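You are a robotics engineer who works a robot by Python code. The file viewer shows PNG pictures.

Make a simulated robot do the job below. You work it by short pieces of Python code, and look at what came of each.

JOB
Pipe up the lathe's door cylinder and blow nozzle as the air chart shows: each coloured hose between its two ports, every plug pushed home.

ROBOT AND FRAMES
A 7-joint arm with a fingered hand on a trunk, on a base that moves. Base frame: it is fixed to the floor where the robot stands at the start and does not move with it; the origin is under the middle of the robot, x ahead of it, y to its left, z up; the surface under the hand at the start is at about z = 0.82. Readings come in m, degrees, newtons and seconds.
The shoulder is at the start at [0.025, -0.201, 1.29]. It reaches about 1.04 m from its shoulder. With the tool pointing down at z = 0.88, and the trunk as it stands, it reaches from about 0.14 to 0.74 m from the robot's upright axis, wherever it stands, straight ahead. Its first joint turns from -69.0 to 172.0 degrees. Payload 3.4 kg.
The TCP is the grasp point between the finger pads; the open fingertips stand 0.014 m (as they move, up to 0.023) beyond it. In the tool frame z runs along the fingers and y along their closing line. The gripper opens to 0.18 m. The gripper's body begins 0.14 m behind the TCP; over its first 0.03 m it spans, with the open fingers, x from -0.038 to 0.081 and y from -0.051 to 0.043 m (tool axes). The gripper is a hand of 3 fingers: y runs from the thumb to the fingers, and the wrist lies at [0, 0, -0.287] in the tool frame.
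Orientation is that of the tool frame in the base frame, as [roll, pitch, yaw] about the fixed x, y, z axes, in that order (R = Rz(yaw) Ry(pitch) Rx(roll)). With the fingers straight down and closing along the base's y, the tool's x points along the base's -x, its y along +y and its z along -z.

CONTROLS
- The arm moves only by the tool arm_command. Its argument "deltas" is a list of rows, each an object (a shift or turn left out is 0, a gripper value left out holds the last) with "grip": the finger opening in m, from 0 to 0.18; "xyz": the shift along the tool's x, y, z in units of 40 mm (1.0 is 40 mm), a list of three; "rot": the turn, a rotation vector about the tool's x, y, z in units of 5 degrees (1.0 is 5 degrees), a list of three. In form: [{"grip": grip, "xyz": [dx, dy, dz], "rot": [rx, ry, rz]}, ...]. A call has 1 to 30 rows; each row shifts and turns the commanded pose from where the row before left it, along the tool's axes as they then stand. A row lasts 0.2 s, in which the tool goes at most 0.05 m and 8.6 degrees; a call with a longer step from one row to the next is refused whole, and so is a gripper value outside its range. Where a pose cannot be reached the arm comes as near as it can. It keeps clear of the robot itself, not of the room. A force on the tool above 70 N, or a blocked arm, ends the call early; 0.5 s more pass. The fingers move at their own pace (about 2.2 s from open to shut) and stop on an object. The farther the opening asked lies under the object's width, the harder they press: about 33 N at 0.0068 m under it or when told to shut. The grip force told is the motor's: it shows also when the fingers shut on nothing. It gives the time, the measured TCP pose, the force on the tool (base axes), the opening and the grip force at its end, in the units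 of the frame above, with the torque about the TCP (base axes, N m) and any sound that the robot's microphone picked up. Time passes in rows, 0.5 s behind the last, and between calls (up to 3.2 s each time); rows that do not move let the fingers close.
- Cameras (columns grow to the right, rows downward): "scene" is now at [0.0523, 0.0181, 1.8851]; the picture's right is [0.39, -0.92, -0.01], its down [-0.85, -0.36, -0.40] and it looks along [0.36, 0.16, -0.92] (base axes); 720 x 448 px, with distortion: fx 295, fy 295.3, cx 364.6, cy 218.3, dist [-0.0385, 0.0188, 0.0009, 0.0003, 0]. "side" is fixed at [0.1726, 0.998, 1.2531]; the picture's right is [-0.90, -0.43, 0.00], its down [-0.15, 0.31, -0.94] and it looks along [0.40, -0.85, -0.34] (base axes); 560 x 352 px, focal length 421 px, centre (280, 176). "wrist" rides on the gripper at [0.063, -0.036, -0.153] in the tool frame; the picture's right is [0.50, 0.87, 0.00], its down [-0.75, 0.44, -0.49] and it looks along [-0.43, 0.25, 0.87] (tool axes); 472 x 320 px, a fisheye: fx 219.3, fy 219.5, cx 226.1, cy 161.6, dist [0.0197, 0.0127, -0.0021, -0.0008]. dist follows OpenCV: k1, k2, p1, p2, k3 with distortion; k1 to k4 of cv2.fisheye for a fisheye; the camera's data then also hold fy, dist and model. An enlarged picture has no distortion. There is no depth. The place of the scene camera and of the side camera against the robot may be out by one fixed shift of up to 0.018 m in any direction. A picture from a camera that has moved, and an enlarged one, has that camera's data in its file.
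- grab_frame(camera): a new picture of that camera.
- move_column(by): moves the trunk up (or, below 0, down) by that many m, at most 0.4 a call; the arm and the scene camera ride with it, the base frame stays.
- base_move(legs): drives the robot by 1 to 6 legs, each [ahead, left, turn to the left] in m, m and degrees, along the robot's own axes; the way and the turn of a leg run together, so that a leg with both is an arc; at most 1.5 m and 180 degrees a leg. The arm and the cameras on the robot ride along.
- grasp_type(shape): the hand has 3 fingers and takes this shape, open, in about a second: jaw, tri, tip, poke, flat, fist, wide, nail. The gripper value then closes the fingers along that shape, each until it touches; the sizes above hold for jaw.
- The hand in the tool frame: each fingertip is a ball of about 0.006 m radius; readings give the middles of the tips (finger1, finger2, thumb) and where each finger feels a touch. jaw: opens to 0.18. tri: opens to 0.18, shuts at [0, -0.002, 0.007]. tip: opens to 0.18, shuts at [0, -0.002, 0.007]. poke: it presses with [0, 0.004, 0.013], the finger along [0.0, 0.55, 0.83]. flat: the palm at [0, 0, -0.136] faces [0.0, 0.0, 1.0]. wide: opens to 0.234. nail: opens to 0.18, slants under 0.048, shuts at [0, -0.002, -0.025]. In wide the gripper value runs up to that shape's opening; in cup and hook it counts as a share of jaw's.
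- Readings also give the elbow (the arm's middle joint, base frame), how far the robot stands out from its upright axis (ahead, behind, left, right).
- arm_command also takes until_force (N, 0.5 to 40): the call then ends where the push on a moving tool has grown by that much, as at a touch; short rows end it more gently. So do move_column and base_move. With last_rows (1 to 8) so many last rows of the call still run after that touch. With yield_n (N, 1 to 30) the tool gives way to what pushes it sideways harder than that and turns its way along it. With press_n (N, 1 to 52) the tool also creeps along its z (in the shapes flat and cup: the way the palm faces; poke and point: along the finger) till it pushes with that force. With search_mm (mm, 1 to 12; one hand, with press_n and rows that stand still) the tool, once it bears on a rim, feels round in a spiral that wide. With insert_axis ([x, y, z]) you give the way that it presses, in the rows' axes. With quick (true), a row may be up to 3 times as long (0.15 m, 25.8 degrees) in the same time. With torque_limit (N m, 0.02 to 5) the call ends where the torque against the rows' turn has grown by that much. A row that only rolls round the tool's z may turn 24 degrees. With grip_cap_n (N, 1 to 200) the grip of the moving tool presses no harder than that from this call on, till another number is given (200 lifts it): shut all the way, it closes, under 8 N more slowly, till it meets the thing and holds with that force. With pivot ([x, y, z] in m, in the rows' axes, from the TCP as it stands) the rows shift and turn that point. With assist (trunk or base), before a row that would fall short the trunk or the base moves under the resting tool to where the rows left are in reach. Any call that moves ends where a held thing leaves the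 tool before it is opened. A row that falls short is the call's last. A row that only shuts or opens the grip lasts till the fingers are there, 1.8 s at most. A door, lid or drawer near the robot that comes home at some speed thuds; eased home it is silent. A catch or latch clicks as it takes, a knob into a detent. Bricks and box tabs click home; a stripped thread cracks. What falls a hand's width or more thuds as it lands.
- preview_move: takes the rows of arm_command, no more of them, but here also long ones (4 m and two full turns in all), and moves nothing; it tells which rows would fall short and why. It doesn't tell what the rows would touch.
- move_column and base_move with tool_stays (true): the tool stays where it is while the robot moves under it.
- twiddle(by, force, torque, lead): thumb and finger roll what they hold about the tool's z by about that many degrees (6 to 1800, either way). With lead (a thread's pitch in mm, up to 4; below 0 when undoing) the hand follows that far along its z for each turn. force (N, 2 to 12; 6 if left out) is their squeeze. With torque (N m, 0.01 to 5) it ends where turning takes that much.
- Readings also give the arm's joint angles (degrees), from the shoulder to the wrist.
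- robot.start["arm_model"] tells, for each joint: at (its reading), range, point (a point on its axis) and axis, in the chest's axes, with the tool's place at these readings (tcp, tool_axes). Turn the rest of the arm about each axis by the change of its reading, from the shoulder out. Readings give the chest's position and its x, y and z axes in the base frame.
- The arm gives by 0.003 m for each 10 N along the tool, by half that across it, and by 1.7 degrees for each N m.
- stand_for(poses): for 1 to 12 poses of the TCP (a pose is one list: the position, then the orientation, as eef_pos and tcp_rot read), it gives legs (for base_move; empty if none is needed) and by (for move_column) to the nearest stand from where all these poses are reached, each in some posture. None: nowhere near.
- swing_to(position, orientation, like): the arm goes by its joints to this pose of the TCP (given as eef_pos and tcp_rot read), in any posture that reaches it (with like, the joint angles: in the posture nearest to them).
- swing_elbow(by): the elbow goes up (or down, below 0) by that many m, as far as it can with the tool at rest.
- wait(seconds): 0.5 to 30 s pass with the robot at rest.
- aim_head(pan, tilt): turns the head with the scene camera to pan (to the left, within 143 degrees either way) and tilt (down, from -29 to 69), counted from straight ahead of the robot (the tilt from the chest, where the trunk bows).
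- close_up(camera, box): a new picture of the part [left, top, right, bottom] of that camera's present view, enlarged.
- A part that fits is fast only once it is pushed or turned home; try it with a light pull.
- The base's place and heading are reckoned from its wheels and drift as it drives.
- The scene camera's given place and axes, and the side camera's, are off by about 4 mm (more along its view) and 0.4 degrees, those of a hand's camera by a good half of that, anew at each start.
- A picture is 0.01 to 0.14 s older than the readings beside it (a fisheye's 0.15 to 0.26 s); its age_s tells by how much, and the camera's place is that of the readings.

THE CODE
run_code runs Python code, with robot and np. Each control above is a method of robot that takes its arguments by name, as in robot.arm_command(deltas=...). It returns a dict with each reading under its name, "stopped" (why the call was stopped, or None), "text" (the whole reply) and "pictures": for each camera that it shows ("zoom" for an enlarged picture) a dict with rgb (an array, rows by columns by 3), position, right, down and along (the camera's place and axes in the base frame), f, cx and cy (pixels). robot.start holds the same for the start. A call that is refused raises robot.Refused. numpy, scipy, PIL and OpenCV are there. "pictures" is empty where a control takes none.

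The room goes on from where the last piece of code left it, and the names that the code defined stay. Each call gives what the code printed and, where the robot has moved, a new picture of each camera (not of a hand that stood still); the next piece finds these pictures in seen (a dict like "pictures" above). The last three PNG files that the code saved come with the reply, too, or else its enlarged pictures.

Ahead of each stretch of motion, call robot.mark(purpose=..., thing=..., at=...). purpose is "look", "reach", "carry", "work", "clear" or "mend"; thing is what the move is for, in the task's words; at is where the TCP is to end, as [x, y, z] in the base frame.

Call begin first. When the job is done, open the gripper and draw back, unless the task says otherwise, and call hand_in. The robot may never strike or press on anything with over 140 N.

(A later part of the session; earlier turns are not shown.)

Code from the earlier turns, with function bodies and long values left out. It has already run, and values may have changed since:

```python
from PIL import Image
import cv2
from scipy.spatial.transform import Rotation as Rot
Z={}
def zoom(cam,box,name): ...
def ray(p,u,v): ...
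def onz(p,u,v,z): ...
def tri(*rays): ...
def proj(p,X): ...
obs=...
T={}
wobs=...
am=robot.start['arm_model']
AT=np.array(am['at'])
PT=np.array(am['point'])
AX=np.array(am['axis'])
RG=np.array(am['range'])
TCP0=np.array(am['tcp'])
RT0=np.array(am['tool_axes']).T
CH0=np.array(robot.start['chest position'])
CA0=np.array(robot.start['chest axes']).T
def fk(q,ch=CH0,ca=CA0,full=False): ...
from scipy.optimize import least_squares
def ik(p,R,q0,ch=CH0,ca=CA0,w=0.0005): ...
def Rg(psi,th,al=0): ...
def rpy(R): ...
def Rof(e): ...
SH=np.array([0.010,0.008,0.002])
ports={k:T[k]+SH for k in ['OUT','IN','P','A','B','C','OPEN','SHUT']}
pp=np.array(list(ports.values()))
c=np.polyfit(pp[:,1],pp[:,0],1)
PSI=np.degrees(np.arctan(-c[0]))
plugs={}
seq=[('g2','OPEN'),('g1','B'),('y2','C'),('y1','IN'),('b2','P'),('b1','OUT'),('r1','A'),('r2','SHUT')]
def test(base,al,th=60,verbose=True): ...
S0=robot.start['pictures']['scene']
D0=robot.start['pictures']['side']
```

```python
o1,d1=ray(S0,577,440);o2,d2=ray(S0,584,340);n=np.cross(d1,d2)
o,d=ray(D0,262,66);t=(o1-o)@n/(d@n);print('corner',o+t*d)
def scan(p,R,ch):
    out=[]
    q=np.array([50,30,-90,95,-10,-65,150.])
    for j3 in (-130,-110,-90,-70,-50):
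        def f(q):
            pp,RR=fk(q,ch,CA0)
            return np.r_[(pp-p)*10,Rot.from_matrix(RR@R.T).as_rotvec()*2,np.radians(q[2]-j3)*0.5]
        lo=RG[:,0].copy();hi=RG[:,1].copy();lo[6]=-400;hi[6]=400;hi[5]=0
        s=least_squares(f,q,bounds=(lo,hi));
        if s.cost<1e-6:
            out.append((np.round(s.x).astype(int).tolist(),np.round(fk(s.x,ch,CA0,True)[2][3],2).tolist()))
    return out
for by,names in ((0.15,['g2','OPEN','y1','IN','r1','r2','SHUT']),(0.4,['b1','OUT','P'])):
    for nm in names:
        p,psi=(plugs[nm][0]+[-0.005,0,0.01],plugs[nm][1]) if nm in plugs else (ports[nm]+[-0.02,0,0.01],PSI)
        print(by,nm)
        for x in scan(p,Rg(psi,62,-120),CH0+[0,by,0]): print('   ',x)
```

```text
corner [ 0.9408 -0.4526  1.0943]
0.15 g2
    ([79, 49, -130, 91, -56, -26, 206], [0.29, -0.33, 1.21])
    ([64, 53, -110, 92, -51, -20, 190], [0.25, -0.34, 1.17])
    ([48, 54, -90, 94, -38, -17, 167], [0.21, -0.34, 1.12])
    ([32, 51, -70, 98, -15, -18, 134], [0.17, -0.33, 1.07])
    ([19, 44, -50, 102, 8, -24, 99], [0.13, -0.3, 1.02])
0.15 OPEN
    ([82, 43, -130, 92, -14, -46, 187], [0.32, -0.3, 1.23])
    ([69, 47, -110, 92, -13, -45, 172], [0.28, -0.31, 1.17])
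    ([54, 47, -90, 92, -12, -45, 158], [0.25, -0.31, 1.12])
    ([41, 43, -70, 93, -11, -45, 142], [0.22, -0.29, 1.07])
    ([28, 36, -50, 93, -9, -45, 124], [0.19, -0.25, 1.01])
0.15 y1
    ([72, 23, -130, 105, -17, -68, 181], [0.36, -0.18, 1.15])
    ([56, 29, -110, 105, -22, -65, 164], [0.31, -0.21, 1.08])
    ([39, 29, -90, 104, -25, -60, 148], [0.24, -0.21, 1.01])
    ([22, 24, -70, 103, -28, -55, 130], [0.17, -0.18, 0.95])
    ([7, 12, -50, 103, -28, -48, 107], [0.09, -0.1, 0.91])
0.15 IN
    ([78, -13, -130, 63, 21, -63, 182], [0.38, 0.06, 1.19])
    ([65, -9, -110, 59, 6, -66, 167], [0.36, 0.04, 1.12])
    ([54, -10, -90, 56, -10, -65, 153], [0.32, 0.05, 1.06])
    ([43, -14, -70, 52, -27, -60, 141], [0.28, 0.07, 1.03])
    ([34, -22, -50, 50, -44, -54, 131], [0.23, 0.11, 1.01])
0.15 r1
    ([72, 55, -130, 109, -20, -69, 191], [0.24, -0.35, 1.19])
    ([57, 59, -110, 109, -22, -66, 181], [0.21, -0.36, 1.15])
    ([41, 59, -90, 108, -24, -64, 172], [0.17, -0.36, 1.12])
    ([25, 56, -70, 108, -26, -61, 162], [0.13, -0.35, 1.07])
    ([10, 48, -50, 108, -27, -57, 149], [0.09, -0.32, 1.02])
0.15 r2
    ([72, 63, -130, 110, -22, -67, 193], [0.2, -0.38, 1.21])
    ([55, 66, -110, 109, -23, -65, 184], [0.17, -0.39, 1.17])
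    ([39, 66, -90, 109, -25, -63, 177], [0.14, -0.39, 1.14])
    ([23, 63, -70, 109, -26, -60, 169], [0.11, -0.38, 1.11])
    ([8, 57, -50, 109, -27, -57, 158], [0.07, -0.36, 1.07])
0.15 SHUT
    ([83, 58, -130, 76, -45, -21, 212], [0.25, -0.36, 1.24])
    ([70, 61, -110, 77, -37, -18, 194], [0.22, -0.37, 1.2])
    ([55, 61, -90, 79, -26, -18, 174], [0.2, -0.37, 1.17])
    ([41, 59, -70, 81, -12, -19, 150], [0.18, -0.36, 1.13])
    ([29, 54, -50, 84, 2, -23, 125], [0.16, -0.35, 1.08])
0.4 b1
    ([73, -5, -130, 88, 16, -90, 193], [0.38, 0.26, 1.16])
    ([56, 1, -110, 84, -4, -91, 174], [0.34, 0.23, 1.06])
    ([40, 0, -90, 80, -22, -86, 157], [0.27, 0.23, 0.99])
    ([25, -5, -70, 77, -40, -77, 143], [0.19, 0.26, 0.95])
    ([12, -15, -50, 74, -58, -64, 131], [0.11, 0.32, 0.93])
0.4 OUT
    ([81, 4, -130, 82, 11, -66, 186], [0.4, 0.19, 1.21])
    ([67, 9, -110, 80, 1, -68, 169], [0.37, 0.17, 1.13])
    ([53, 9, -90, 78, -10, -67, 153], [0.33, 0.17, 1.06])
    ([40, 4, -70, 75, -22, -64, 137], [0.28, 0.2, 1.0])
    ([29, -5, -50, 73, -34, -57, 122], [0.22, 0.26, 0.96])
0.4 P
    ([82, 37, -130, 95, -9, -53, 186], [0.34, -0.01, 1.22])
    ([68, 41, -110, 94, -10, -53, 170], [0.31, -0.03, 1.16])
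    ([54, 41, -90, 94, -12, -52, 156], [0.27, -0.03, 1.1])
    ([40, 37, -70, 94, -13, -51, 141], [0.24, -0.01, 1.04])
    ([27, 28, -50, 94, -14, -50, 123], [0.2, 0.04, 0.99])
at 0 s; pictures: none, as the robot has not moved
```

```python
state={'r':robot.start}
def cur():
    r=state['r'];return np.array(r['eef_pos'],float),Rof(r['tcp_rot'])
def row_between(p0,R0,p1,R1,grip=None):
    d={'xyz':[float(x) for x in R0.T@(p1-p0)/0.04],'rot':[float(x) for x in np.degrees(Rot.from_matrix(R0.T@R1).as_rotvec())/5]}
    if grip is not None:d['grip']=float(grip)
    return d
def tour(by,al,th=65,names=None):
    p,R=cur();rows=[]
    off=np.array([0,-by,0])
    W=[(np.array([0.66,-0.28,1.05]),Rg(29,30,al/2-0)),]
    for a,b in (names or seq):
        W+= [(plugs[a][0]+[-0.005,0,0.01]+off,Rg(plugs[a][1],th,al)),(ports[b]+[-0.02,0,0.01]+off,Rg(PSI,th,al))]
    for p1,R1 in W:
        rows.append(row_between(p,R,p1,R1));p,R=p1,R1
    return rows
for al in (0,-120):
    r=robot.preview_move(deltas=tour(0.33,al));print(al,r['text'],[k for k in r])
```

```text
Traceback (most recent call last):
  File "code13", line 18, in <module>
    r=robot.preview_move(deltas=tour(0.33,al));print(al,r['text'],[k for k in r])
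Refused: row 17 goes too far
at 0 s; pictures: scene, wrist, side
```

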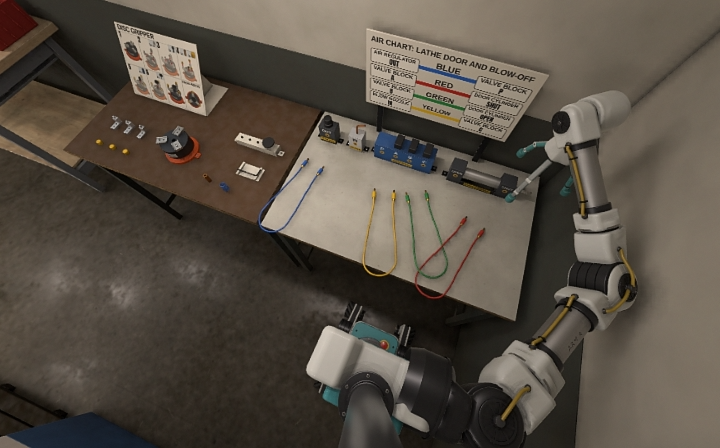

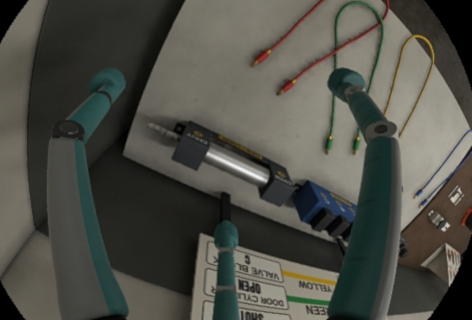

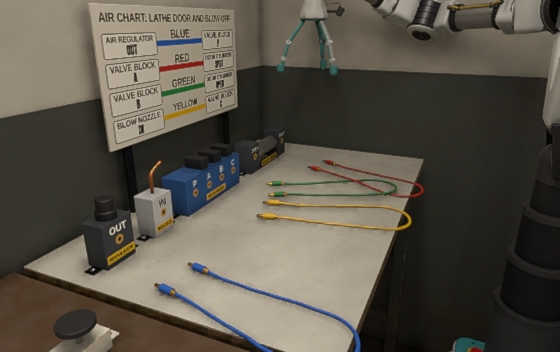

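```python
def tour(by,al,th=65,names=None):
    p,R=cur();rows=[]
    off=np.array([0,-by,0])
    W=[]
    for a,b in (names or seq):
        W+= [(plugs[a][0]+[-0.005,0,0.01]+off,Rg(plugs[a][1],th,al)),(ports[b]+[-0.02,0,0.01]+off,Rg(PSI,th,al))]
    Rm=R@Rot.from_rotvec(Rot.from_matrix(R.T@W[0][1]).as_rotvec()*0.5).as_matrix()
    W=[((p+W[0][0])/2+[0,0,0.03],Rm)]+W
    for p1,R1 in W:
        rows.append(row_between(p,R,p1,R1));p,R=p1,R1
    return rows
for by in (0.22,0.33):
  for al in (0,-120):
    for names in (seq[:6],[seq[0],seq[1],seq[6],seq[7]]):
        try:
            r=robot.preview_move(deltas=tour(by,al,names=names));print(by,al,names[-1],r['text'])
        except robot.Refused as e: print(e)
```

```text
0.22 0 ('b1', 'OUT') would fall short: row 12, 13 (row 12: joint 2 at its end (1 is at the shoulder); short by 0.045 m and 1.0 degrees; another posture of the arm reaches the last pose; with assist the robot looks for a place from which the rows are in reach)
fingertips at the last pose, as now bent (base frame): [[0.728, 0.199, 0.835], [0.723, 0.365, 0.835], [0.786, 0.285, 0.965]]
0.22 0 ('r2', 'SHUT') every row is in reach
fingertips at the last pose, as now bent (base frame): [[0.751, -0.562, 0.836], [0.746, -0.396, 0.835], [0.809, -0.477, 0.966]]
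0.22 -120 ('b1', 'OUT') would fall short: row 12, 13 (row 12: joint 2 at its end (1 is at the shoulder); short by 0.045 m and 1.0 degrees; another posture of the arm reaches the last pose; with assist the robot looks for a place from which the rows are in reach)
fingertips at the last pose, as now bent (base frame): [[0.786, 0.284, 0.965], [0.728, 0.199, 0.835], [0.723, 0.365, 0.835]]
0.22 -120 ('r2', 'SHUT') every row is in reach
fingertips at the last pose, as now bent (base frame): [[0.809, -0.477, 0.966], [0.75, -0.562, 0.836], [0.746, -0.396, 0.835]]
0.33 0 ('b1', 'OUT') every row is in reach
fingertips at the last pose, as now bent (base frame): [[0.728, 0.089, 0.835], [0.723, 0.255, 0.835], [0.786, 0.175, 0.966]]
0.33 0 ('r2', 'SHUT') every row is in reach
fingertips at the last pose, as now bent (base frame): [[0.75, -0.672, 0.836], [0.746, -0.506, 0.835], [0.809, -0.587, 0.966]]
0.33 -120 ('b1', 'OUT') every row is in reach
fingertips at the last pose, as now bent (base frame): [[0.786, 0.174, 0.965], [0.728, 0.089, 0.835], [0.723, 0.255, 0.835]]
0.33 -120 ('r2', 'SHUT') every row is in reach
fingertips at the last pose, as now bent (base frame): [[0.809, -0.587, 0.966], [0.75, -0.672, 0.836], [0.746, -0.506, 0.835]]
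at 0 s; pictures: scene, wrist, side
```

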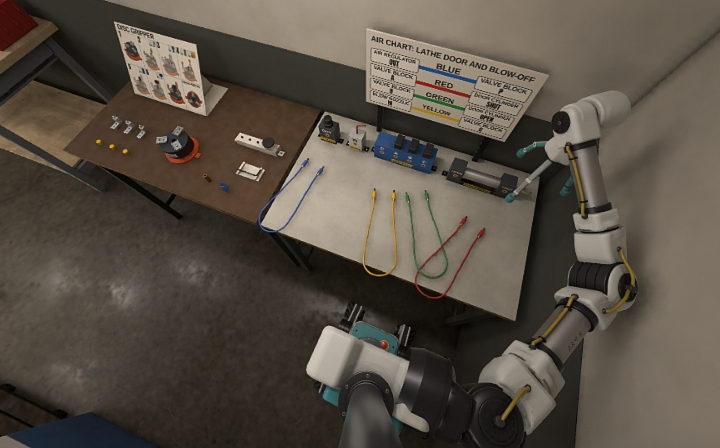

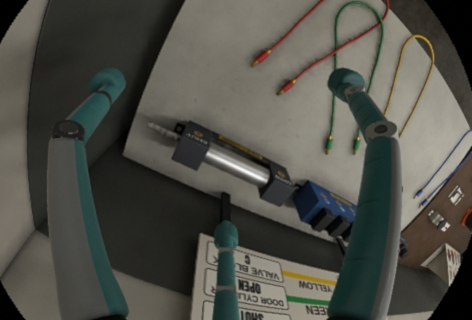

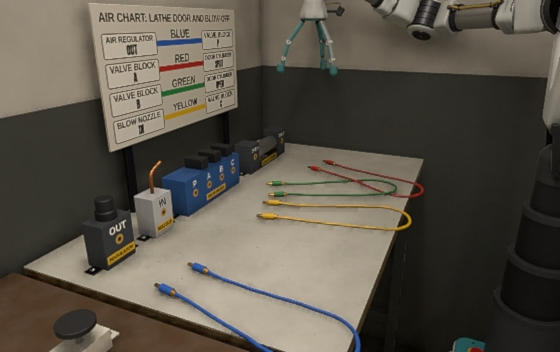

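```python
robot.mark(purpose='reach',thing='green hose',at=[0.677,0.068,1.119])
r=robot.base_move(legs=[[0,0.33,0]]);state['r']=r;print(r['text'])
```

```text
clock: 2.8
eef_pos: [0.6797, 0.0693, 1.1187]
tcp_rot: [179.9, 0.0, -179.9]
ft_force: [0.7, 0.7, 0.6]
torque: [-0.03, 0.01, 0.03]
width: 0.1799
finger_force: 0.1
shape: jaw
fingertips: [[0.0832, 0.0487, 0.0066], [-0.0828, 0.0482, 0.007], [0.0004, -0.0964, 0.007]]
joint angles: [83.5, 33.0, -58.0, 77.5, 76.6, -115.6, -50.3]
elbow: [0.3656, -0.0535, 1.2653]
trunk travel left (down, up): [-0.396, 0.146]
robot x, y, heading: [0.0019, 0.3322, 0.3]
stands out: [0.77, 0.261, 0.25, 0.479]
chest position: [0.0115, 0.324, 1.2902]
chest axes: [[0.9998, 0.0026, -0.0197], [-0.0025, 1.0, 0.004], [0.0197, -0.0039, 0.9998]]
head pan, tilt: [22.9, 66.5]
at 3 s; pictures: scene, wrist, side
```

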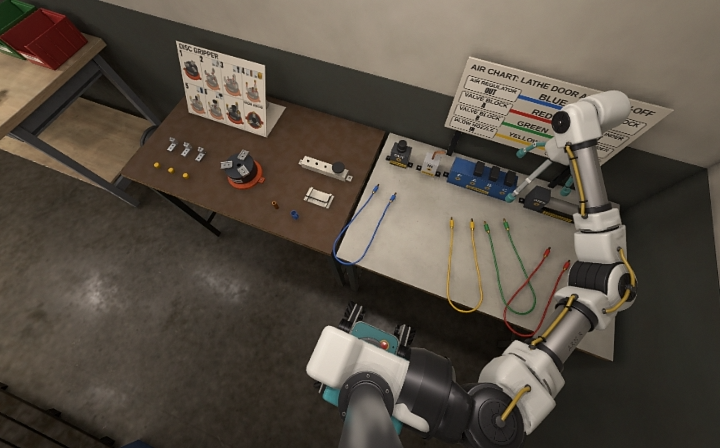

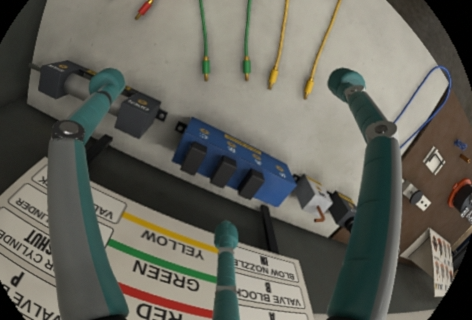

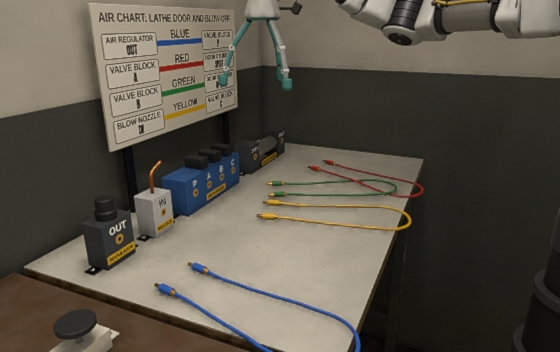

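```python
for k,v in seen.items(): print(k,{a:b for a,b in v.items() if a!='rgb'})
zoom('wrist',[190,30,320,110],'w3')
zoom('wrist',[130,85,280,185],'w4')
zoom('scene',[435,200,555,275],'s6')
```

```text
scene {'position': array([0.0537, 0.3476, 1.8851]), 'right': array([ 0.3919, -0.92  , -0.0051]), 'down': array([-0.845 , -0.3577, -0.3974]), 'along': array([ 0.3638,  0.16  , -0.9176]), 'f': 295.0, 'cx': 364.6, 'cy': 218.3, 'fy': 295.3, 'dist': array([-0.0385,  0.0188,  0.0009,  0.0003,  0.    ]), 'model': 'radial', 'age_s': 0.04}
wrist {'position': array([0.6166, 0.0341, 1.2724]), 'right': array([-0.5025,  0.8646,  0.0018]), 'down': array([0.7529, 0.4365, 0.4926]), 'along': array([ 0.4251,  0.2488, -0.8702]), 'f': 219.3, 'cx': 226.1, 'cy': 161.6, 'fy': 219.5, 'dist': array([ 0.0197,  0.0127, -0.0021, -0.0008]), 'model': 'fisheye', 'age_s': 0.187}
side {'position': array([0.1726, 0.998 , 1.2531]), 'right': array([-0.9024, -0.4309,  0.    ]), 'down': array([-0.1486,  0.3112, -0.9387]), 'along': array([ 0.4045, -0.8471, -0.3448]), 'f': 421.1, 'cx': 280.0, 'cy': 176.0, 'age_s': 0.088}
at 3 s; pictures: w3.png, w4.png, s6.png
```

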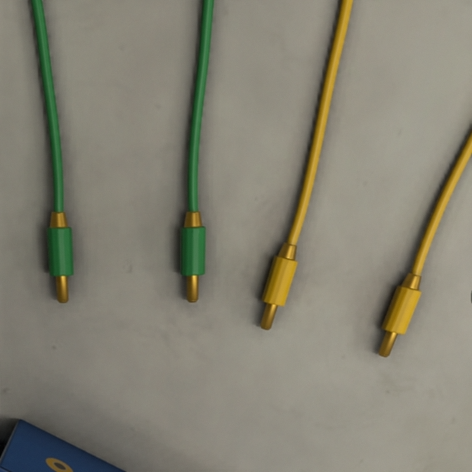

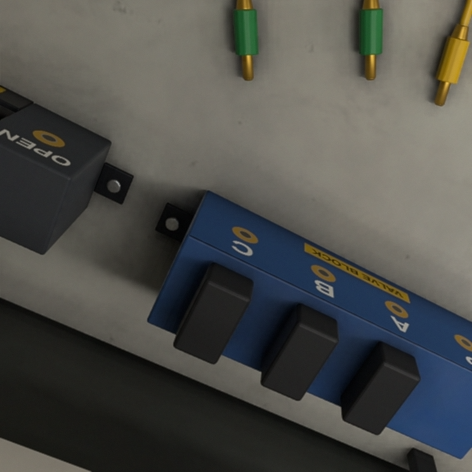

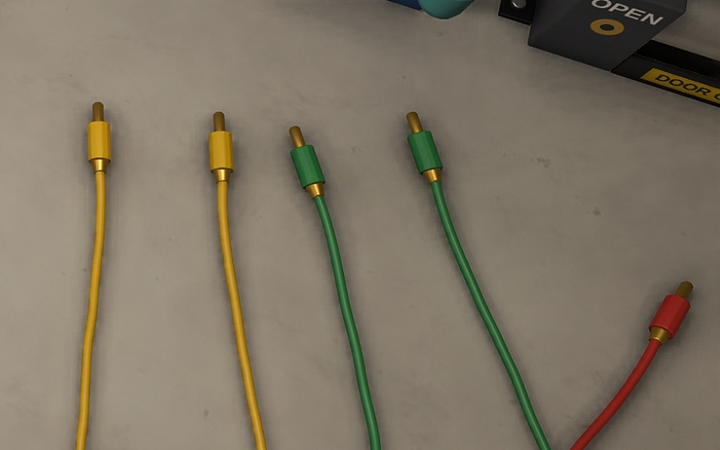

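```python
OBS=[]
for k,o in obs.items():
    for n,u,v in o: OBS.append((k,n,u,v))
for k,(n,u,v) in wobs.items(): OBS.append((k,n,u,v))
OBS+=[('g2body','w3',60.5,251),('g1body','w3',192.5,251),('y2body','w3',280,281),('y1body','w3',401.5,310.5),
('g2tip','w3',63,302),('g1tip','w3',192,302),('y2tip','w3',265.5,328),('y1tip','w3',383.5,355),
('OPEN','w4',48.5,138.5),('C','w4',244.5,235),('B','w4',322.5,273),('A','w4',397,309.5),
('y1body','s6',99,142),('y2body','s6',221,151),('g1body','s6',308,167),('g2body','s6',425,153),('r1body','s6',670,314),('OPEN','s6',606.5,27),
('y1tip','s6',98,103),('y2tip','s6',218.5,113),('g1tip','s6',293,128),('g2tip','s6',411,114),('r1tip','s6',689,283)]
stand0={'s1','s2','s3','s4','s5','w1','w2'}
def camtype(n): return {'s':0,'d':1,'w':2}[n[0]]
def corr(n,X):
    p=dict(Z[n]);c=camtype(n);e=X[6*c:6*c+6]
    B=np.array([p['right'],p['down'],p['along']]).T
    pos=np.array(p['position'])+B@e[:3];B=B@Rot.from_rotvec(e[3:]).as_matrix()
    if n in stand0:
        Rz=Rot.from_euler('z',X[20]).as_matrix();pos=Rz@pos+[X[18],X[19],0];B=Rz@B
    p['position']=pos;p['right'],p['down'],p['along']=B.T
    return p
sig=np.r_[[0.012]*3,[0.007]*3,[0.012]*3,[0.007]*3,[0.0025]*3,[0.004]*3,0.008,0.008,0.01]
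def bundle(verbose=True):
    global XC,P3
    names=sorted({o[0] for o in OBS})
    def res(x):
        X=x[:21];P=x[21:].reshape(-1,3);cams={n:corr(n,X) for n in {o[1] for o in OBS}}
        r=[]
        for k,n,u,v in OBS:
            r+=list((proj(cams[n],P[names.index(k)])-[u,v])/(1.0 if 'tip' not in k else 2.0))
        zs=[P[names.index(k)][2] for k in names if k.endswith('body')]
        zp=[P[names.index(k)][2] for k in names if k in ports]
        return np.r_[r,X/sig,(zs-np.mean(zs))/0.0004,(zp-np.mean(zp))/0.0003]
    x0=np.r_[np.zeros(21),np.concatenate([T[k]+SH for k in names])]
    s=least_squares(res,x0,x_scale=0.001)
    XC=s.x[:21];P3=dict(zip(names,s.x[21:].reshape(-1,3)))
    if verbose:
        print('rms',np.sqrt(np.mean(s.fun[:2*len(OBS)]**2)));print(XC.reshape(-1,3))
        for k in names:print(k,P3[k])
    return s
s=bundle()
```

```text
rms 0.49325297295825915
[[-0.0071 -0.0079  0.0021]
 [ 0.002   0.005  -0.0008]
 [-0.0102 -0.0049 -0.0035]
 [ 0.0012 -0.0048 -0.0051]
 [-0.0003 -0.0009 -0.0002]
 [-0.0013  0.0005  0.0001]
 [ 0.0016  0.0046  0.0027]]
A [0.7683 0.1965 0.8765]
B [0.7705 0.1367 0.8763]
C [0.7725 0.0773 0.8763]
IN [0.7619 0.3751 0.8764]
OPEN [ 0.7771 -0.0569  0.8763]
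OUT [0.7575 0.5035 0.8764]
P [0.7661 0.2559 0.8764]
SHUT [ 0.7839 -0.2555  0.8763]
b1body [0.6164 0.546  0.8354]
b1tip [0.6426 0.5428 0.8338]
b2body [0.606  0.4678 0.8354]
b2tip [0.6329 0.4643 0.8341]
g1body [0.6278 0.0876 0.8351]
g1tip [0.6516 0.1028 0.8347]
g2body [0.6672 0.0196 0.8353]
g2tip [0.6917 0.034  0.8352]
r1body [ 0.618  -0.1463  0.8354]
r1tip [ 0.6446 -0.154   0.834 ]
r2body [ 0.5967 -0.2223  0.8354]
r2tip [ 0.6232 -0.2292  0.8348]
y1body [0.5911 0.2178 0.8353]
y1tip [0.6177 0.2264 0.8346]
y2body [0.6156 0.1425 0.8353]
y2tip [0.642  0.1511 0.835 ]
at 3 s; pictures: none, as the robot has not moved
```

```python
from scipy.spatial.transform import Slerp
from scipy.interpolate import CubicSpline
TH=65;AL=-120
UP=np.array([0.866,0.5,0])
def pinch_tool(r=0.0162): return -0.5*r*UP+np.array([0,0,0.007])
def tcp_for(pinch,R,r=0.0162): return np.array(pinch)-R@pinch_tool(r)
def hd(psi): return np.array([np.cos(np.radians(psi)),np.sin(np.radians(psi)),0])
def bez(P,s):
    P=[np.array(p,float) for p in P]
    while len(P)>1: P=[(1-s)*a+s*b for a,b in zip(P[:-1],P[1:])]
    return P[0]
def path_rows(ctrl,R1,grip=None,vmax=0.04,wmax=7.5,nmin=2,rot_span=(0,1),grip_at=0):
    p0,R0=cur();P=[p0]+list(ctrl);rv=Rot.from_matrix(R0.T@R1).as_rotvec()
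    for n in range(nmin,31):
        t=np.linspace(0,1,n+1);s=0.5*t+0.5*(3*t**2-2*t**3)
        ps=[bez(P,x) for x in s];a=np.clip((s-rot_span[0])/(rot_span[1]-rot_span[0]),0,1)
        Rs=[R0@Rot.from_rotvec(rv*x).as_matrix() for x in a]
        if max(np.linalg.norm(np.diff(ps,axis=0),axis=1))<=vmax and max(np.diff(a))*np.degrees(np.linalg.norm(rv))<=wmax:break
    return [row_between(ps[i],Rs[i],ps[i+1],Rs[i+1],grip if i>=grip_at else None) for i in range(n)]
def show(r):
    state['r']=r
    for k in r:
        if k in ('text','pictures','shape','trunk travel left (down, up)','stands out','chest position','chest axes','head pan, tilt','robot x, y, heading'):continue
        print(k,':',r[k],end=' | ')
    print()
def go(ctrl,R1,grip=None,extra=(),**kw):
    pk={k:kw.pop(k) for k in list(kw) if k in ('vmax','wmax','nmin','rot_span','grip_at')}
    rows=path_rows(ctrl,R1,grip,**pk)+list(extra)
    r=robot.arm_command(deltas=rows,**kw);show(r)
    p,R=cur();print('  rows',len(rows),'err mm',np.round((p-ctrl[-1])*1000,1),'rot err',np.round(np.degrees(Rot.from_matrix(R@R1.T).as_rotvec()),2))
    return r
def plug_pose(k):
    d=P3[k+'tip']-P3[k+'body'];return P3[k+'body'],np.degrees(np.arctan2(d[1],d[0]))
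c,psi=plug_pose('g2');print(c,psi)
R1=Rg(psi,TH,AL);goal=tcp_for(c-0.0065*hd(psi)+[0,0,0.035],R1)
rows=path_rows([goal+[0,0,0.12],goal],R1,0.031,wmax=8.3)
print(len(rows),robot.preview_move(deltas=rows)['text'])
robot.mark(purpose='reach',thing='green hose plug',at=[float(x) for x in goal])
r=go([goal+[0,0,0.12],goal],R1,0.031,wmax=8.3)
```

```text
[0.6672 0.0196 0.8353] 30.476858448902032
20 every row is in reach
fingertips at the last pose, as now bent (base frame): [[0.698, 0.04, 0.966], [0.687, -0.062, 0.836], [0.603, 0.081, 0.835]]
stopped : None | clock : 8.0 | eef_pos : [0.6567, 0.0159, 0.8826] | tcp_rot : [133.3, -51.7, 84.3] | ft_force : [0.1, 0.8, -0.1] | torque : [0.04, 0.01, -0.02] | width : 0.0293 | finger_force : 0.1 | fingertips : [[0.0198, 0.0113, 0.0085], [-0.0192, 0.011, 0.0079], [0.0001, -0.0209, 0.0085]] | joint angles : [11.4, 62.3, -34.5, 105.5, 58.7, -13.2, 57.9] | elbow : [0.0892, -0.2035, 1.0998] | joints allow a turn about the tool's z of : [250.0, -350.0] | 
  rows 20 err mm [-2.4  1.1  2. ] rot err [0.01 0.18 0.26]
at 8 s; pictures: scene, wrist, side
```

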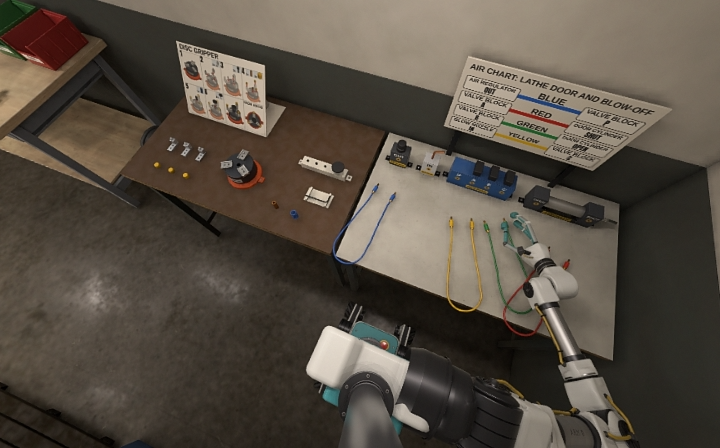

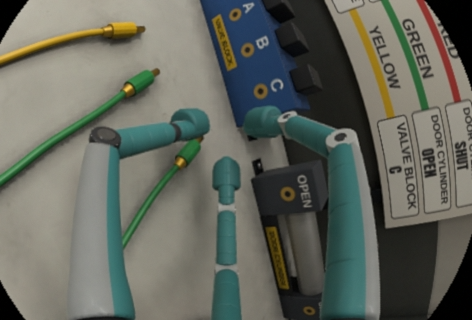

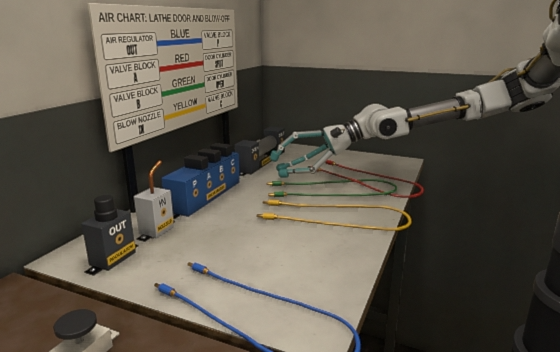

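```python
def grid(name,pts=(),out=None,n=None):
    im=Z[name]['rgb'].copy()
    for X in pts:
        u,v=proj(corr(name,XC),X);cv2.circle(im,(int(round(u*8)),int(round(v*8))),16,(255,0,255),1,cv2.LINE_AA,3)
    Image.fromarray(im).save((out or name)+'.png')
def tips():
    p,R=cur();return [p+R@np.array(t) for t in state['r']['fingertips']]
zoom('wrist',[155,95,265,205],'w5');grid('w5',[P3['g2body'],P3['g2tip']]+tips())
zoom('wrist',[110,0,320,215],'w6');grid('w6',P3.values())
zoom('side',[255,120,375,205],'d6');grid('d6',[P3['g2body']]+tips())
print(tips())
```

```text
[array([0.6716, 0.0249, 0.8996]), array([0.6685, 0.0007, 0.8691]), array([0.6502, 0.0332, 0.8696])]
at 8 s; pictures: w5.png, w6.png, d6.png
```

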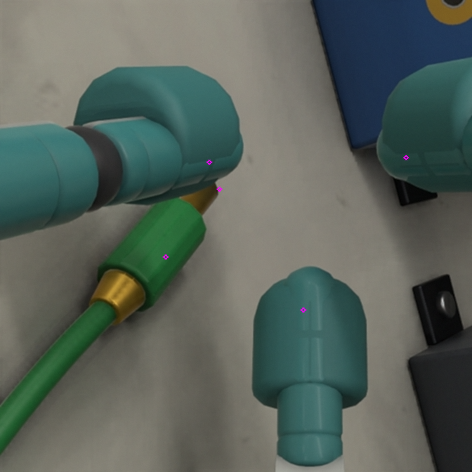

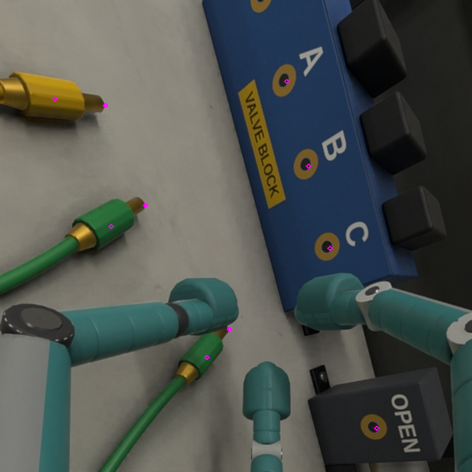

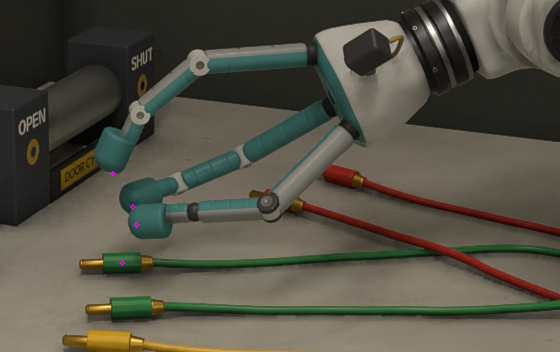

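```python
def hsv(n):
    h=cv2.cvtColor(cv2.GaussianBlur(Z[n]['rgb'],(0,0),0.7),cv2.COLOR_RGB2HSV_FULL).astype(float)
    return h[...,0]*360/256,h[...,1]/255,h[...,2]/255
def cmask(n,c):
    H,S,V=hsv(n)
    if c=='g':return (H>105)&(H<160)&(S>0.38)&(V>0.08)
    if c=='y':return (H>30)&(H<60)&(S>0.52)&(V>0.12)
    if c=='r':return ((H<14)|(H>345))&(S>0.48)&(V>0.1)
    if c=='b':return (H>200)&(H<235)&(S>0.42)&(V>0.12)
    if c=='brass':return (H>22)&(H<58)&(S>0.45)&(V>0.1)
    if c=='teal':return (H>162)&(H<198)&(S>0.2)
def blob(n,c,uv,hull=True):
    m=cmask(n,c).astype(np.uint8)
    cs,_=cv2.findContours(m,cv2.RETR_EXTERNAL,cv2.CHAIN_APPROX_NONE)
    cs=[x for x in cs if cv2.contourArea(x)>30]
    x=max(cs,key=lambda x:cv2.pointPolygonTest(x,(float(uv[0]),float(uv[1])),True))
    M=cv2.moments(cv2.convexHull(x));return np.array([M['m10']/M['m00'],M['m01']/M['m00']]),M['m00']
for k in ['A','B','C','OPEN']: print(k,proj(corr('w6',XC),P3[k]),blob('w6','brass',proj(corr('w6',XC),P3[k])))
for n in ('w5','w6','w3','d6','s6'): print(n,proj(corr(n,XC),P3['g2body']),blob(n,'g',proj(corr(n,XC),P3['g2body'])))
print(blob('w6','g',proj(corr('w6',XC),P3['g1body'])))
zoom('side',[270,135,330,195],'d7');grid('d7',[P3['g2body']]+tips())
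zoom('scene',[485,200,555,250],'s7');grid('s7',[P3['g2body']]+tips())
zoom('wrist',[190,95,280,190],'w7');grid('w7',tips())
```

```text
A [286.215   80.8593] (array([283.6252,  79.985 ]), 478.5)
B [308.1475 165.6158] (array([305.4374, 163.6545]), 464.5)
C [329.4527 247.805 ] (array([326.764 , 246.2758]), 443.5)
OPEN [376.2991 427.7756] (array([373.3265, 426.4149]), 533.0)
w5 [165.2606 256.4589] (array([153.3397, 250.992 ]), 6692.5)
w6 [206.3226 357.0313] (array([202.223 , 352.4979]), 1066.5)
w3 [ 60.293  250.6208] (array([ 59.9711, 251.5531]), 1086.0)
d6 [121.811  262.3543] (array([120.9157, 262.7136]), 692.0)
s6 [424.649  152.2198] (array([424.0803, 151.235 ]), 913.5)
(array([105.78  , 221.7927]), 1632.0)
at 8 s; pictures: d7.png, s7.png, w7.png
```

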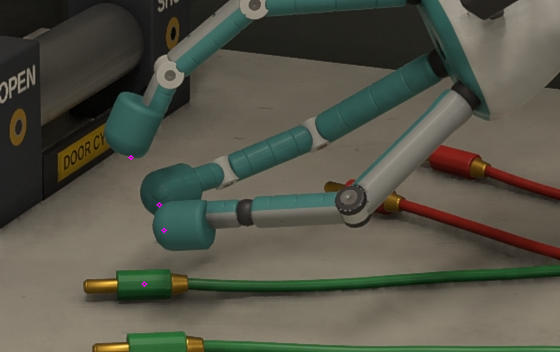

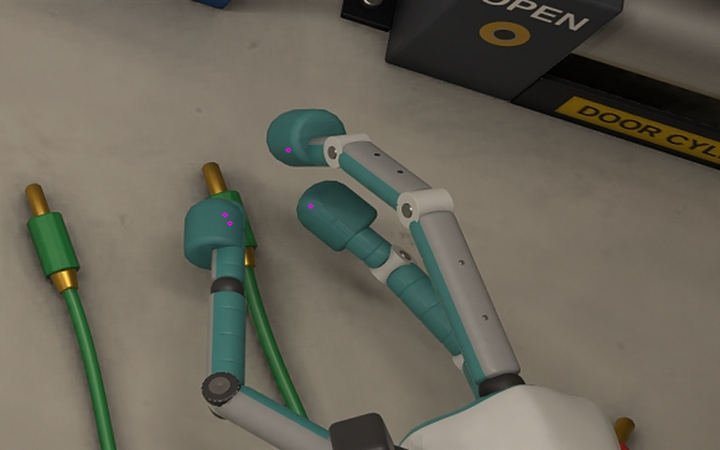

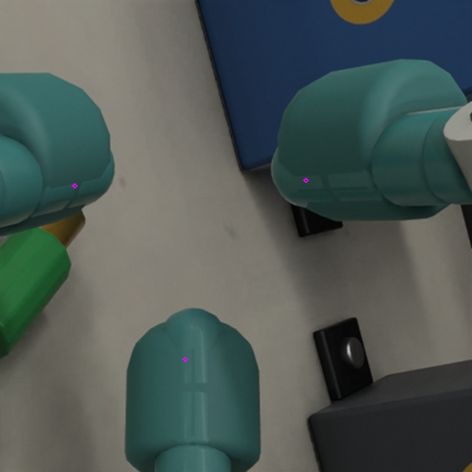

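```python
tp=tips()
FIX=[(tp[0],'w7',311,168,4),(tp[1],'w7',193,346,4),(tp[2],'w7',76,167,4),
     (tp[0],'d7',132,146,2.5),(tp[1],'d7',154,192,2.5),(tp[2],'d7',165,220,2.5),
     (tp[0],'s7',285,149,4),(tp[1],'s7',309,203,4),(tp[2],'s7',233,212,4)]
OBS+=[('A','w6',283.6,80),('B','w6',305.4,163.7),('C','w6',326.8,246.3),('OPEN','w6',373.3,426.4),('g2body','w5',153.3,251),('g1body','w6',105.8,221.8),('OPEN','s7',504.5,33.5),('OPEN','d7',18,128)]
def bundle(verbose=True):
    global XC,P3
    names=sorted({o[0] for o in OBS})
    def res(x):
        X=x[:21];P=x[21:].reshape(-1,3);cams={n:corr(n,X) for n in {o[1] for o in OBS+FIX}}
        r=[]
        for k,n,u,v in OBS:
            sg=(1.0 if 'tip' not in k else 2.0)
            if n[0]=='w': sg=max(sg,0.0006*cams[n]['f']/np.linalg.norm(P3[k]-cams[n]['position']))
            r+=list((proj(cams[n],P[names.index(k)])-[u,v])/sg)
        for Xf,n,u,v,sg in FIX: r+=list((proj(cams[n],Xf)-[u,v])/sg)
        zs=[P[names.index(k)][2] for k in names if k.endswith('body')]
        zp=[P[names.index(k)][2] for k in names if k in ports]
        return np.r_[r,X/sig,(zs-np.mean(zs))/0.0005,(zp-np.mean(zp))/0.0004]
    x0=np.r_[XC,np.concatenate([P3[k] for k in names])]
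    s=least_squares(res,x0,x_scale=0.001)
    XC=s.x[:21];P3=dict(zip(names,s.x[21:].reshape(-1,3)))
    if verbose:
        print('rms',np.sqrt(np.mean(s.fun[:2*len(OBS)]**2)),'fix',np.round(s.fun[2*len(OBS):2*len(OBS+FIX)],1));print(XC.reshape(-1,3))
        for k in names:print(k,P3[k])
    return s
s=bundle()
print([(o,np.round(s.fun[2*i:2*i+2],1)) for i,o in enumerate(OBS) if abs(s.fun[2*i:2*i+2]).max()>1.5])
```

```text
rms 0.5187276772819875 fix [-0.1 -0.6 -1.1  0.5  0.3  1.1  0.2  1.   2.7  1.5  0.3  0.2  2.  -0.2
  1.6  0.3 -0.7  0.2]
[[-0.0117 -0.0061 -0.0041]
 [ 0.0031  0.0045 -0.0007]
 [-0.0108  0.0014 -0.0134]
 [ 0.0029 -0.0051 -0.0009]
 [-0.0014  0.0022  0.0015]
 [ 0.0042  0.0029  0.001 ]
 [ 0.0014  0.002   0.0021]]
A [0.7704 0.1985 0.8727]
B [0.7725 0.1382 0.8725]
C [0.7746 0.0781 0.8723]
IN [0.7641 0.3789 0.8724]
OPEN [ 0.7791 -0.0573  0.8723]
OUT [0.7599 0.5086 0.8724]
P [0.7682 0.2585 0.8725]
SHUT [ 0.7856 -0.2577  0.8724]
b1body [0.6175 0.5517 0.8305]
b1tip [0.644  0.5486 0.8291]
b2body [0.6069 0.4729 0.8305]
b2tip [0.6342 0.4692 0.8294]
g1body [0.6285 0.0889 0.8302]
g1tip [0.6527 0.1041 0.8298]
g2body [0.6684 0.02   0.8303]
g2tip [0.6932 0.0345 0.8304]
r1body [ 0.6185 -0.1474  0.8305]
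r1tip [ 0.6453 -0.1551  0.8291]
r2body [ 0.5968 -0.2241  0.8305]
r2tip [ 0.6236 -0.2312  0.8297]
y1body [0.5916 0.2203 0.8303]
y1tip [0.6185 0.229  0.8297]
y2body [0.6164 0.1442 0.8303]
y2tip [0.643  0.1528 0.8302]
[(('OPEN', 'w1', 330, 243), array([0.3, 1.6])), (('C', 'w1', 445, 299), array([0.5, 1.6]))]
at 8 s; pictures: none, as the robot has not moved
```

```python
def R_(n,u,v): return ray(corr(n,XC),u,v)
p,R=cur()
for nm,a,b in (('knuckle',(350,203),(221,388)),('dist',(245,212),(227,286)),('topknuckle',(255,5),(408,208)),('topdist',(168,74),(333,153))):
    X,e=tri(R_('d7',*a),R_('s7',*b));print(nm,X,e,R.T@(X-p),X[2]-tp[2][2])
# plug model fit
PL=dict(rb=0.0079,hl=0.013,rs=0.0036,ls=0.0155,rc0=0.0055,rc1=0.0037,lc=0.008)
def circ(c,a,r,n=24):
    u=np.cross(a,[0,0,1.]);u/=np.linalg.norm(u);w=np.cross(a,u);t=np.linspace(0,2*np.pi,n,endpoint=False)
    return c+r*(np.outer(np.cos(t),u)+np.outer(np.sin(t),w))
def pj(p,X):
    X=np.atleast_2d(X)-p['position'];zc=X@p['along']
    return np.c_[p['f']*(X@p['right'])/zc+p['cx'],p['f']*(X@p['down'])/zc+p['cy']]
def axis(psi,el): return np.array([np.cos(np.radians(psi))*np.cos(np.radians(el)),np.sin(np.radians(psi))*np.cos(np.radians(el)),np.sin(np.radians(el))])
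def parts(c,a):
    h=PL['hl']
    return [np.r_[circ(c-h*a,a,PL['rb']-0.0005),circ(c-(h-0.0006)*a,a,PL['rb']),circ(c+(h-0.0006)*a,a,PL['rb']),circ(c+h*a,a,PL['rb']-0.0005)],
            np.r_[circ(c+h*a,a,PL['rs']),circ(c+(h+PL['ls']-0.001)*a,a,PL['rs']),circ(c+(h+PL['ls'])*a,a,PL['rs']-0.001)],
            np.r_[circ(c-h*a,a,PL['rc0']),circ(c-(h+PL['lc'])*a,a,PL['rc1'])]]
def overlay(n,c,a,out=None,scale=1,extra=(),cam=None):
    im=Z[n]['rgb'];im=cv2.resize(im,None,fx=scale,fy=scale,interpolation=cv2.INTER_CUBIC) if scale!=1 else im.copy()
    p=cam or corr(n,XC)
    for P in parts(c,a):
        h=cv2.convexHull(((pj(p,P)+0.5)*scale-0.5).astype(np.float32))
        cv2.polylines(im,[np.round(h*8).astype(np.int32)],True,(255,0,255),1,cv2.LINE_AA,3)
    for X in extra:
        u,v=(pj(p,X)[0]+0.5)*scale-0.5;cv2.circle(im,(int(round(u*8)),int(round(v*8))),16,(0,255,255),1,cv2.LINE_AA,3)
    Image.fromarray(im).save((out or n)+'.png')
c,psi=plug_pose('g2')
overlay('w5',c,axis(psi,0),scale=2);overlay('d7',c,axis(psi,0),scale=2);overlay('w3',c,axis(psi,0),scale=2)
```

```text
knuckle [0.5607 0.0269 0.8899] [3.0428680545261235e-05, 3.0428680545455805e-05] [ 0.0066 -0.0637 -0.0726] 0.020291602893873883
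dist [0.6112 0.0305 0.8792] [0.00021968177196867537, 0.00021968177196870744] [ 0.0035 -0.0393 -0.0272] 0.00954524628040121
topknuckle [0.6193 0.0031 0.97  ] [0.00015189035445022767, 0.00015189035444989685] [ 0.0584  0.0242 -0.0721] 0.10033586513769832
topdist [0.6531 0.0226 0.9374] [0.001016823948906662, 0.0010168239489064704] [ 0.0469  0.0182 -0.0229] 0.06771684634802377
at 8 s; pictures: w5.png, d7.png, w3.png
```

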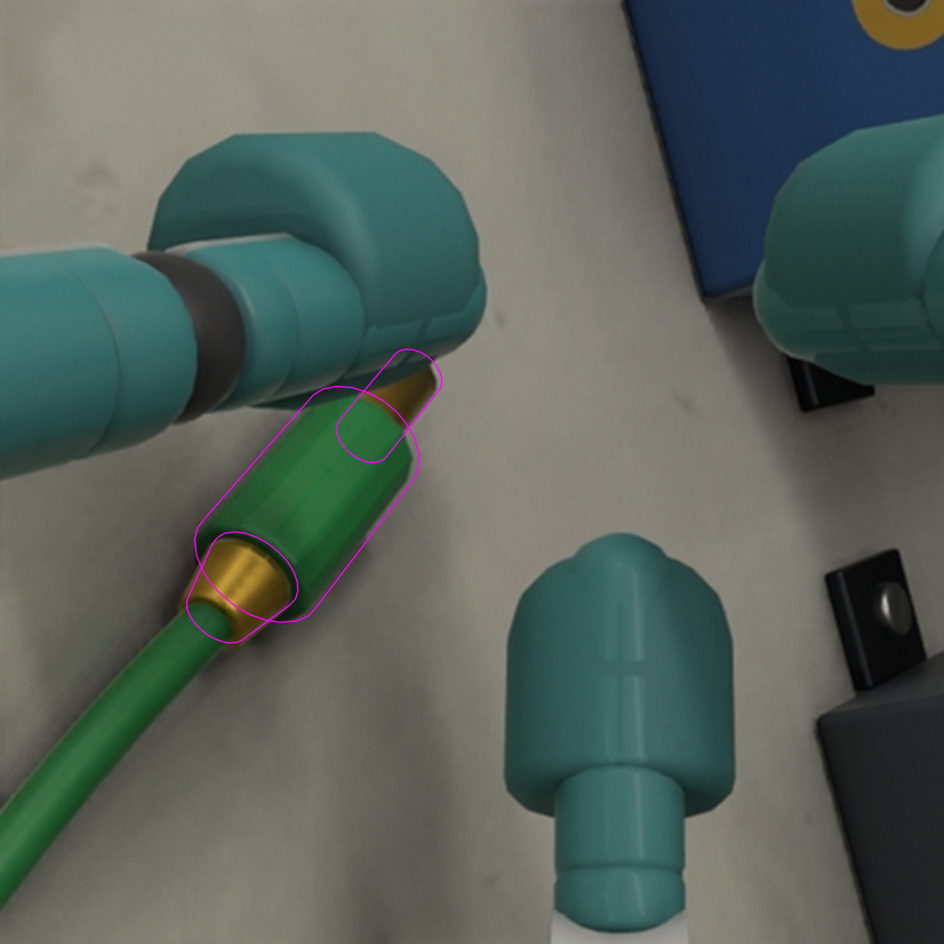

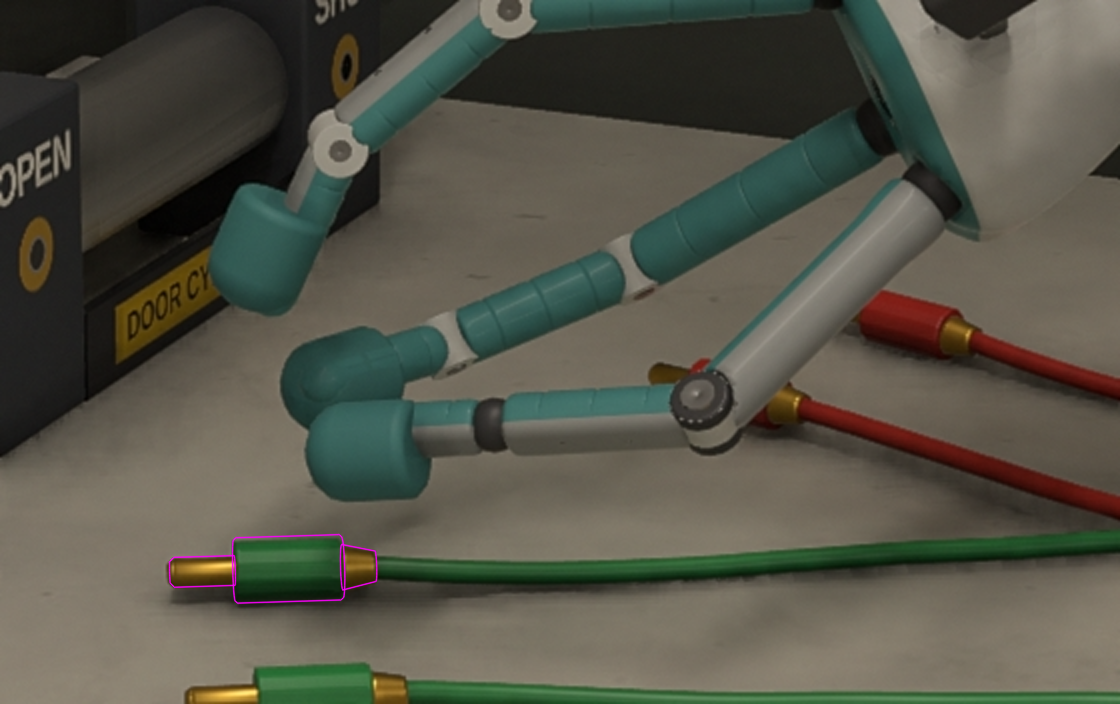

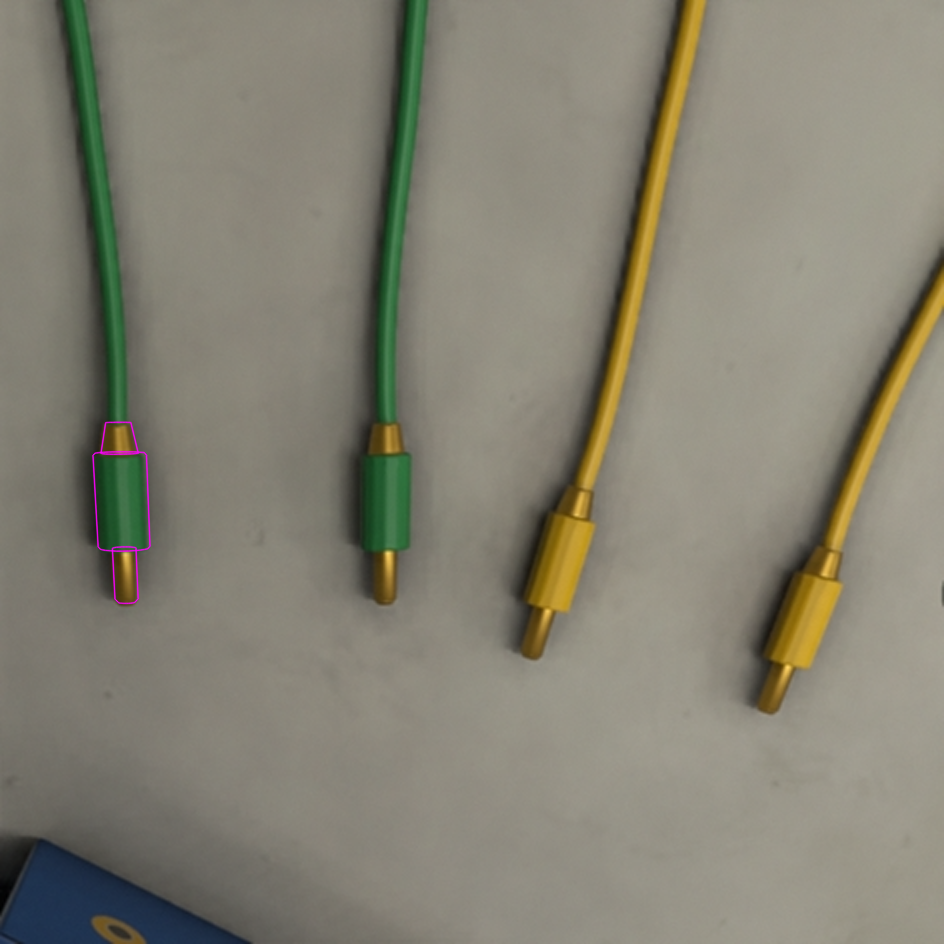

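```python
PL['rb']=0.0075
ZT=0.8227
c,psi=plug_pose('g2');R1=Rg(psi,TH,AL)
pin=c-0.0075*hd(psi);pin[2]=ZT+0.0075
goal=tcp_for(pin,R1,0.0156)+[0,0,-0.002]
robot.mark(purpose='reach',thing='green hose plug',at=[float(x) for x in goal])
r=go([goal],R1,0.027,vmax=0.005,until_force=3)
print(tips())
zoom('side',[265,155,325,200],'d8');overlay('d8',c,axis(psi,0),extra=tips(),scale=1.5)
zoom('wrist',[185,100,275,190],'w8');overlay('w8',c,axis(psi,0),extra=tips(),scale=1.5)
```

```text
stopped : None | clock : 10.7 | eef_pos : [0.6614, 0.0153, 0.8388] | tcp_rot : [133.3, -51.7, 83.9] | ft_force : [0.4, 0.2, 2.1] | torque : [0.0, -0.04, -0.03] | width : 0.0264 | finger_force : 0.1 | fingertips : [[0.017, 0.0099, 0.007], [-0.0161, 0.0106, 0.0073], [0.0003, -0.0197, 0.007]] | touch : [None, [-0.0273, 0.0127, 0.0074], [-0.0048, -0.0212, 0.0147]] | joint angles : [13.3, 59.5, -39.2, 100.0, 61.2, -9.4, 53.1] | elbow : [0.0968, -0.1929, 1.0862] | joints allow a turn about the tool's z of : [250.0, -340.0] | 
  rows 12 err mm [2.1 0.7 0.6] rot err [ 0.01  0.18 -0.13]
[array([0.6741, 0.0226, 0.8536]), array([0.6726, 0.0019, 0.8278]), array([0.6546, 0.0313, 0.8272])]
at 11 s; pictures: scene, wrist, side, d8.png, w8.png
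```

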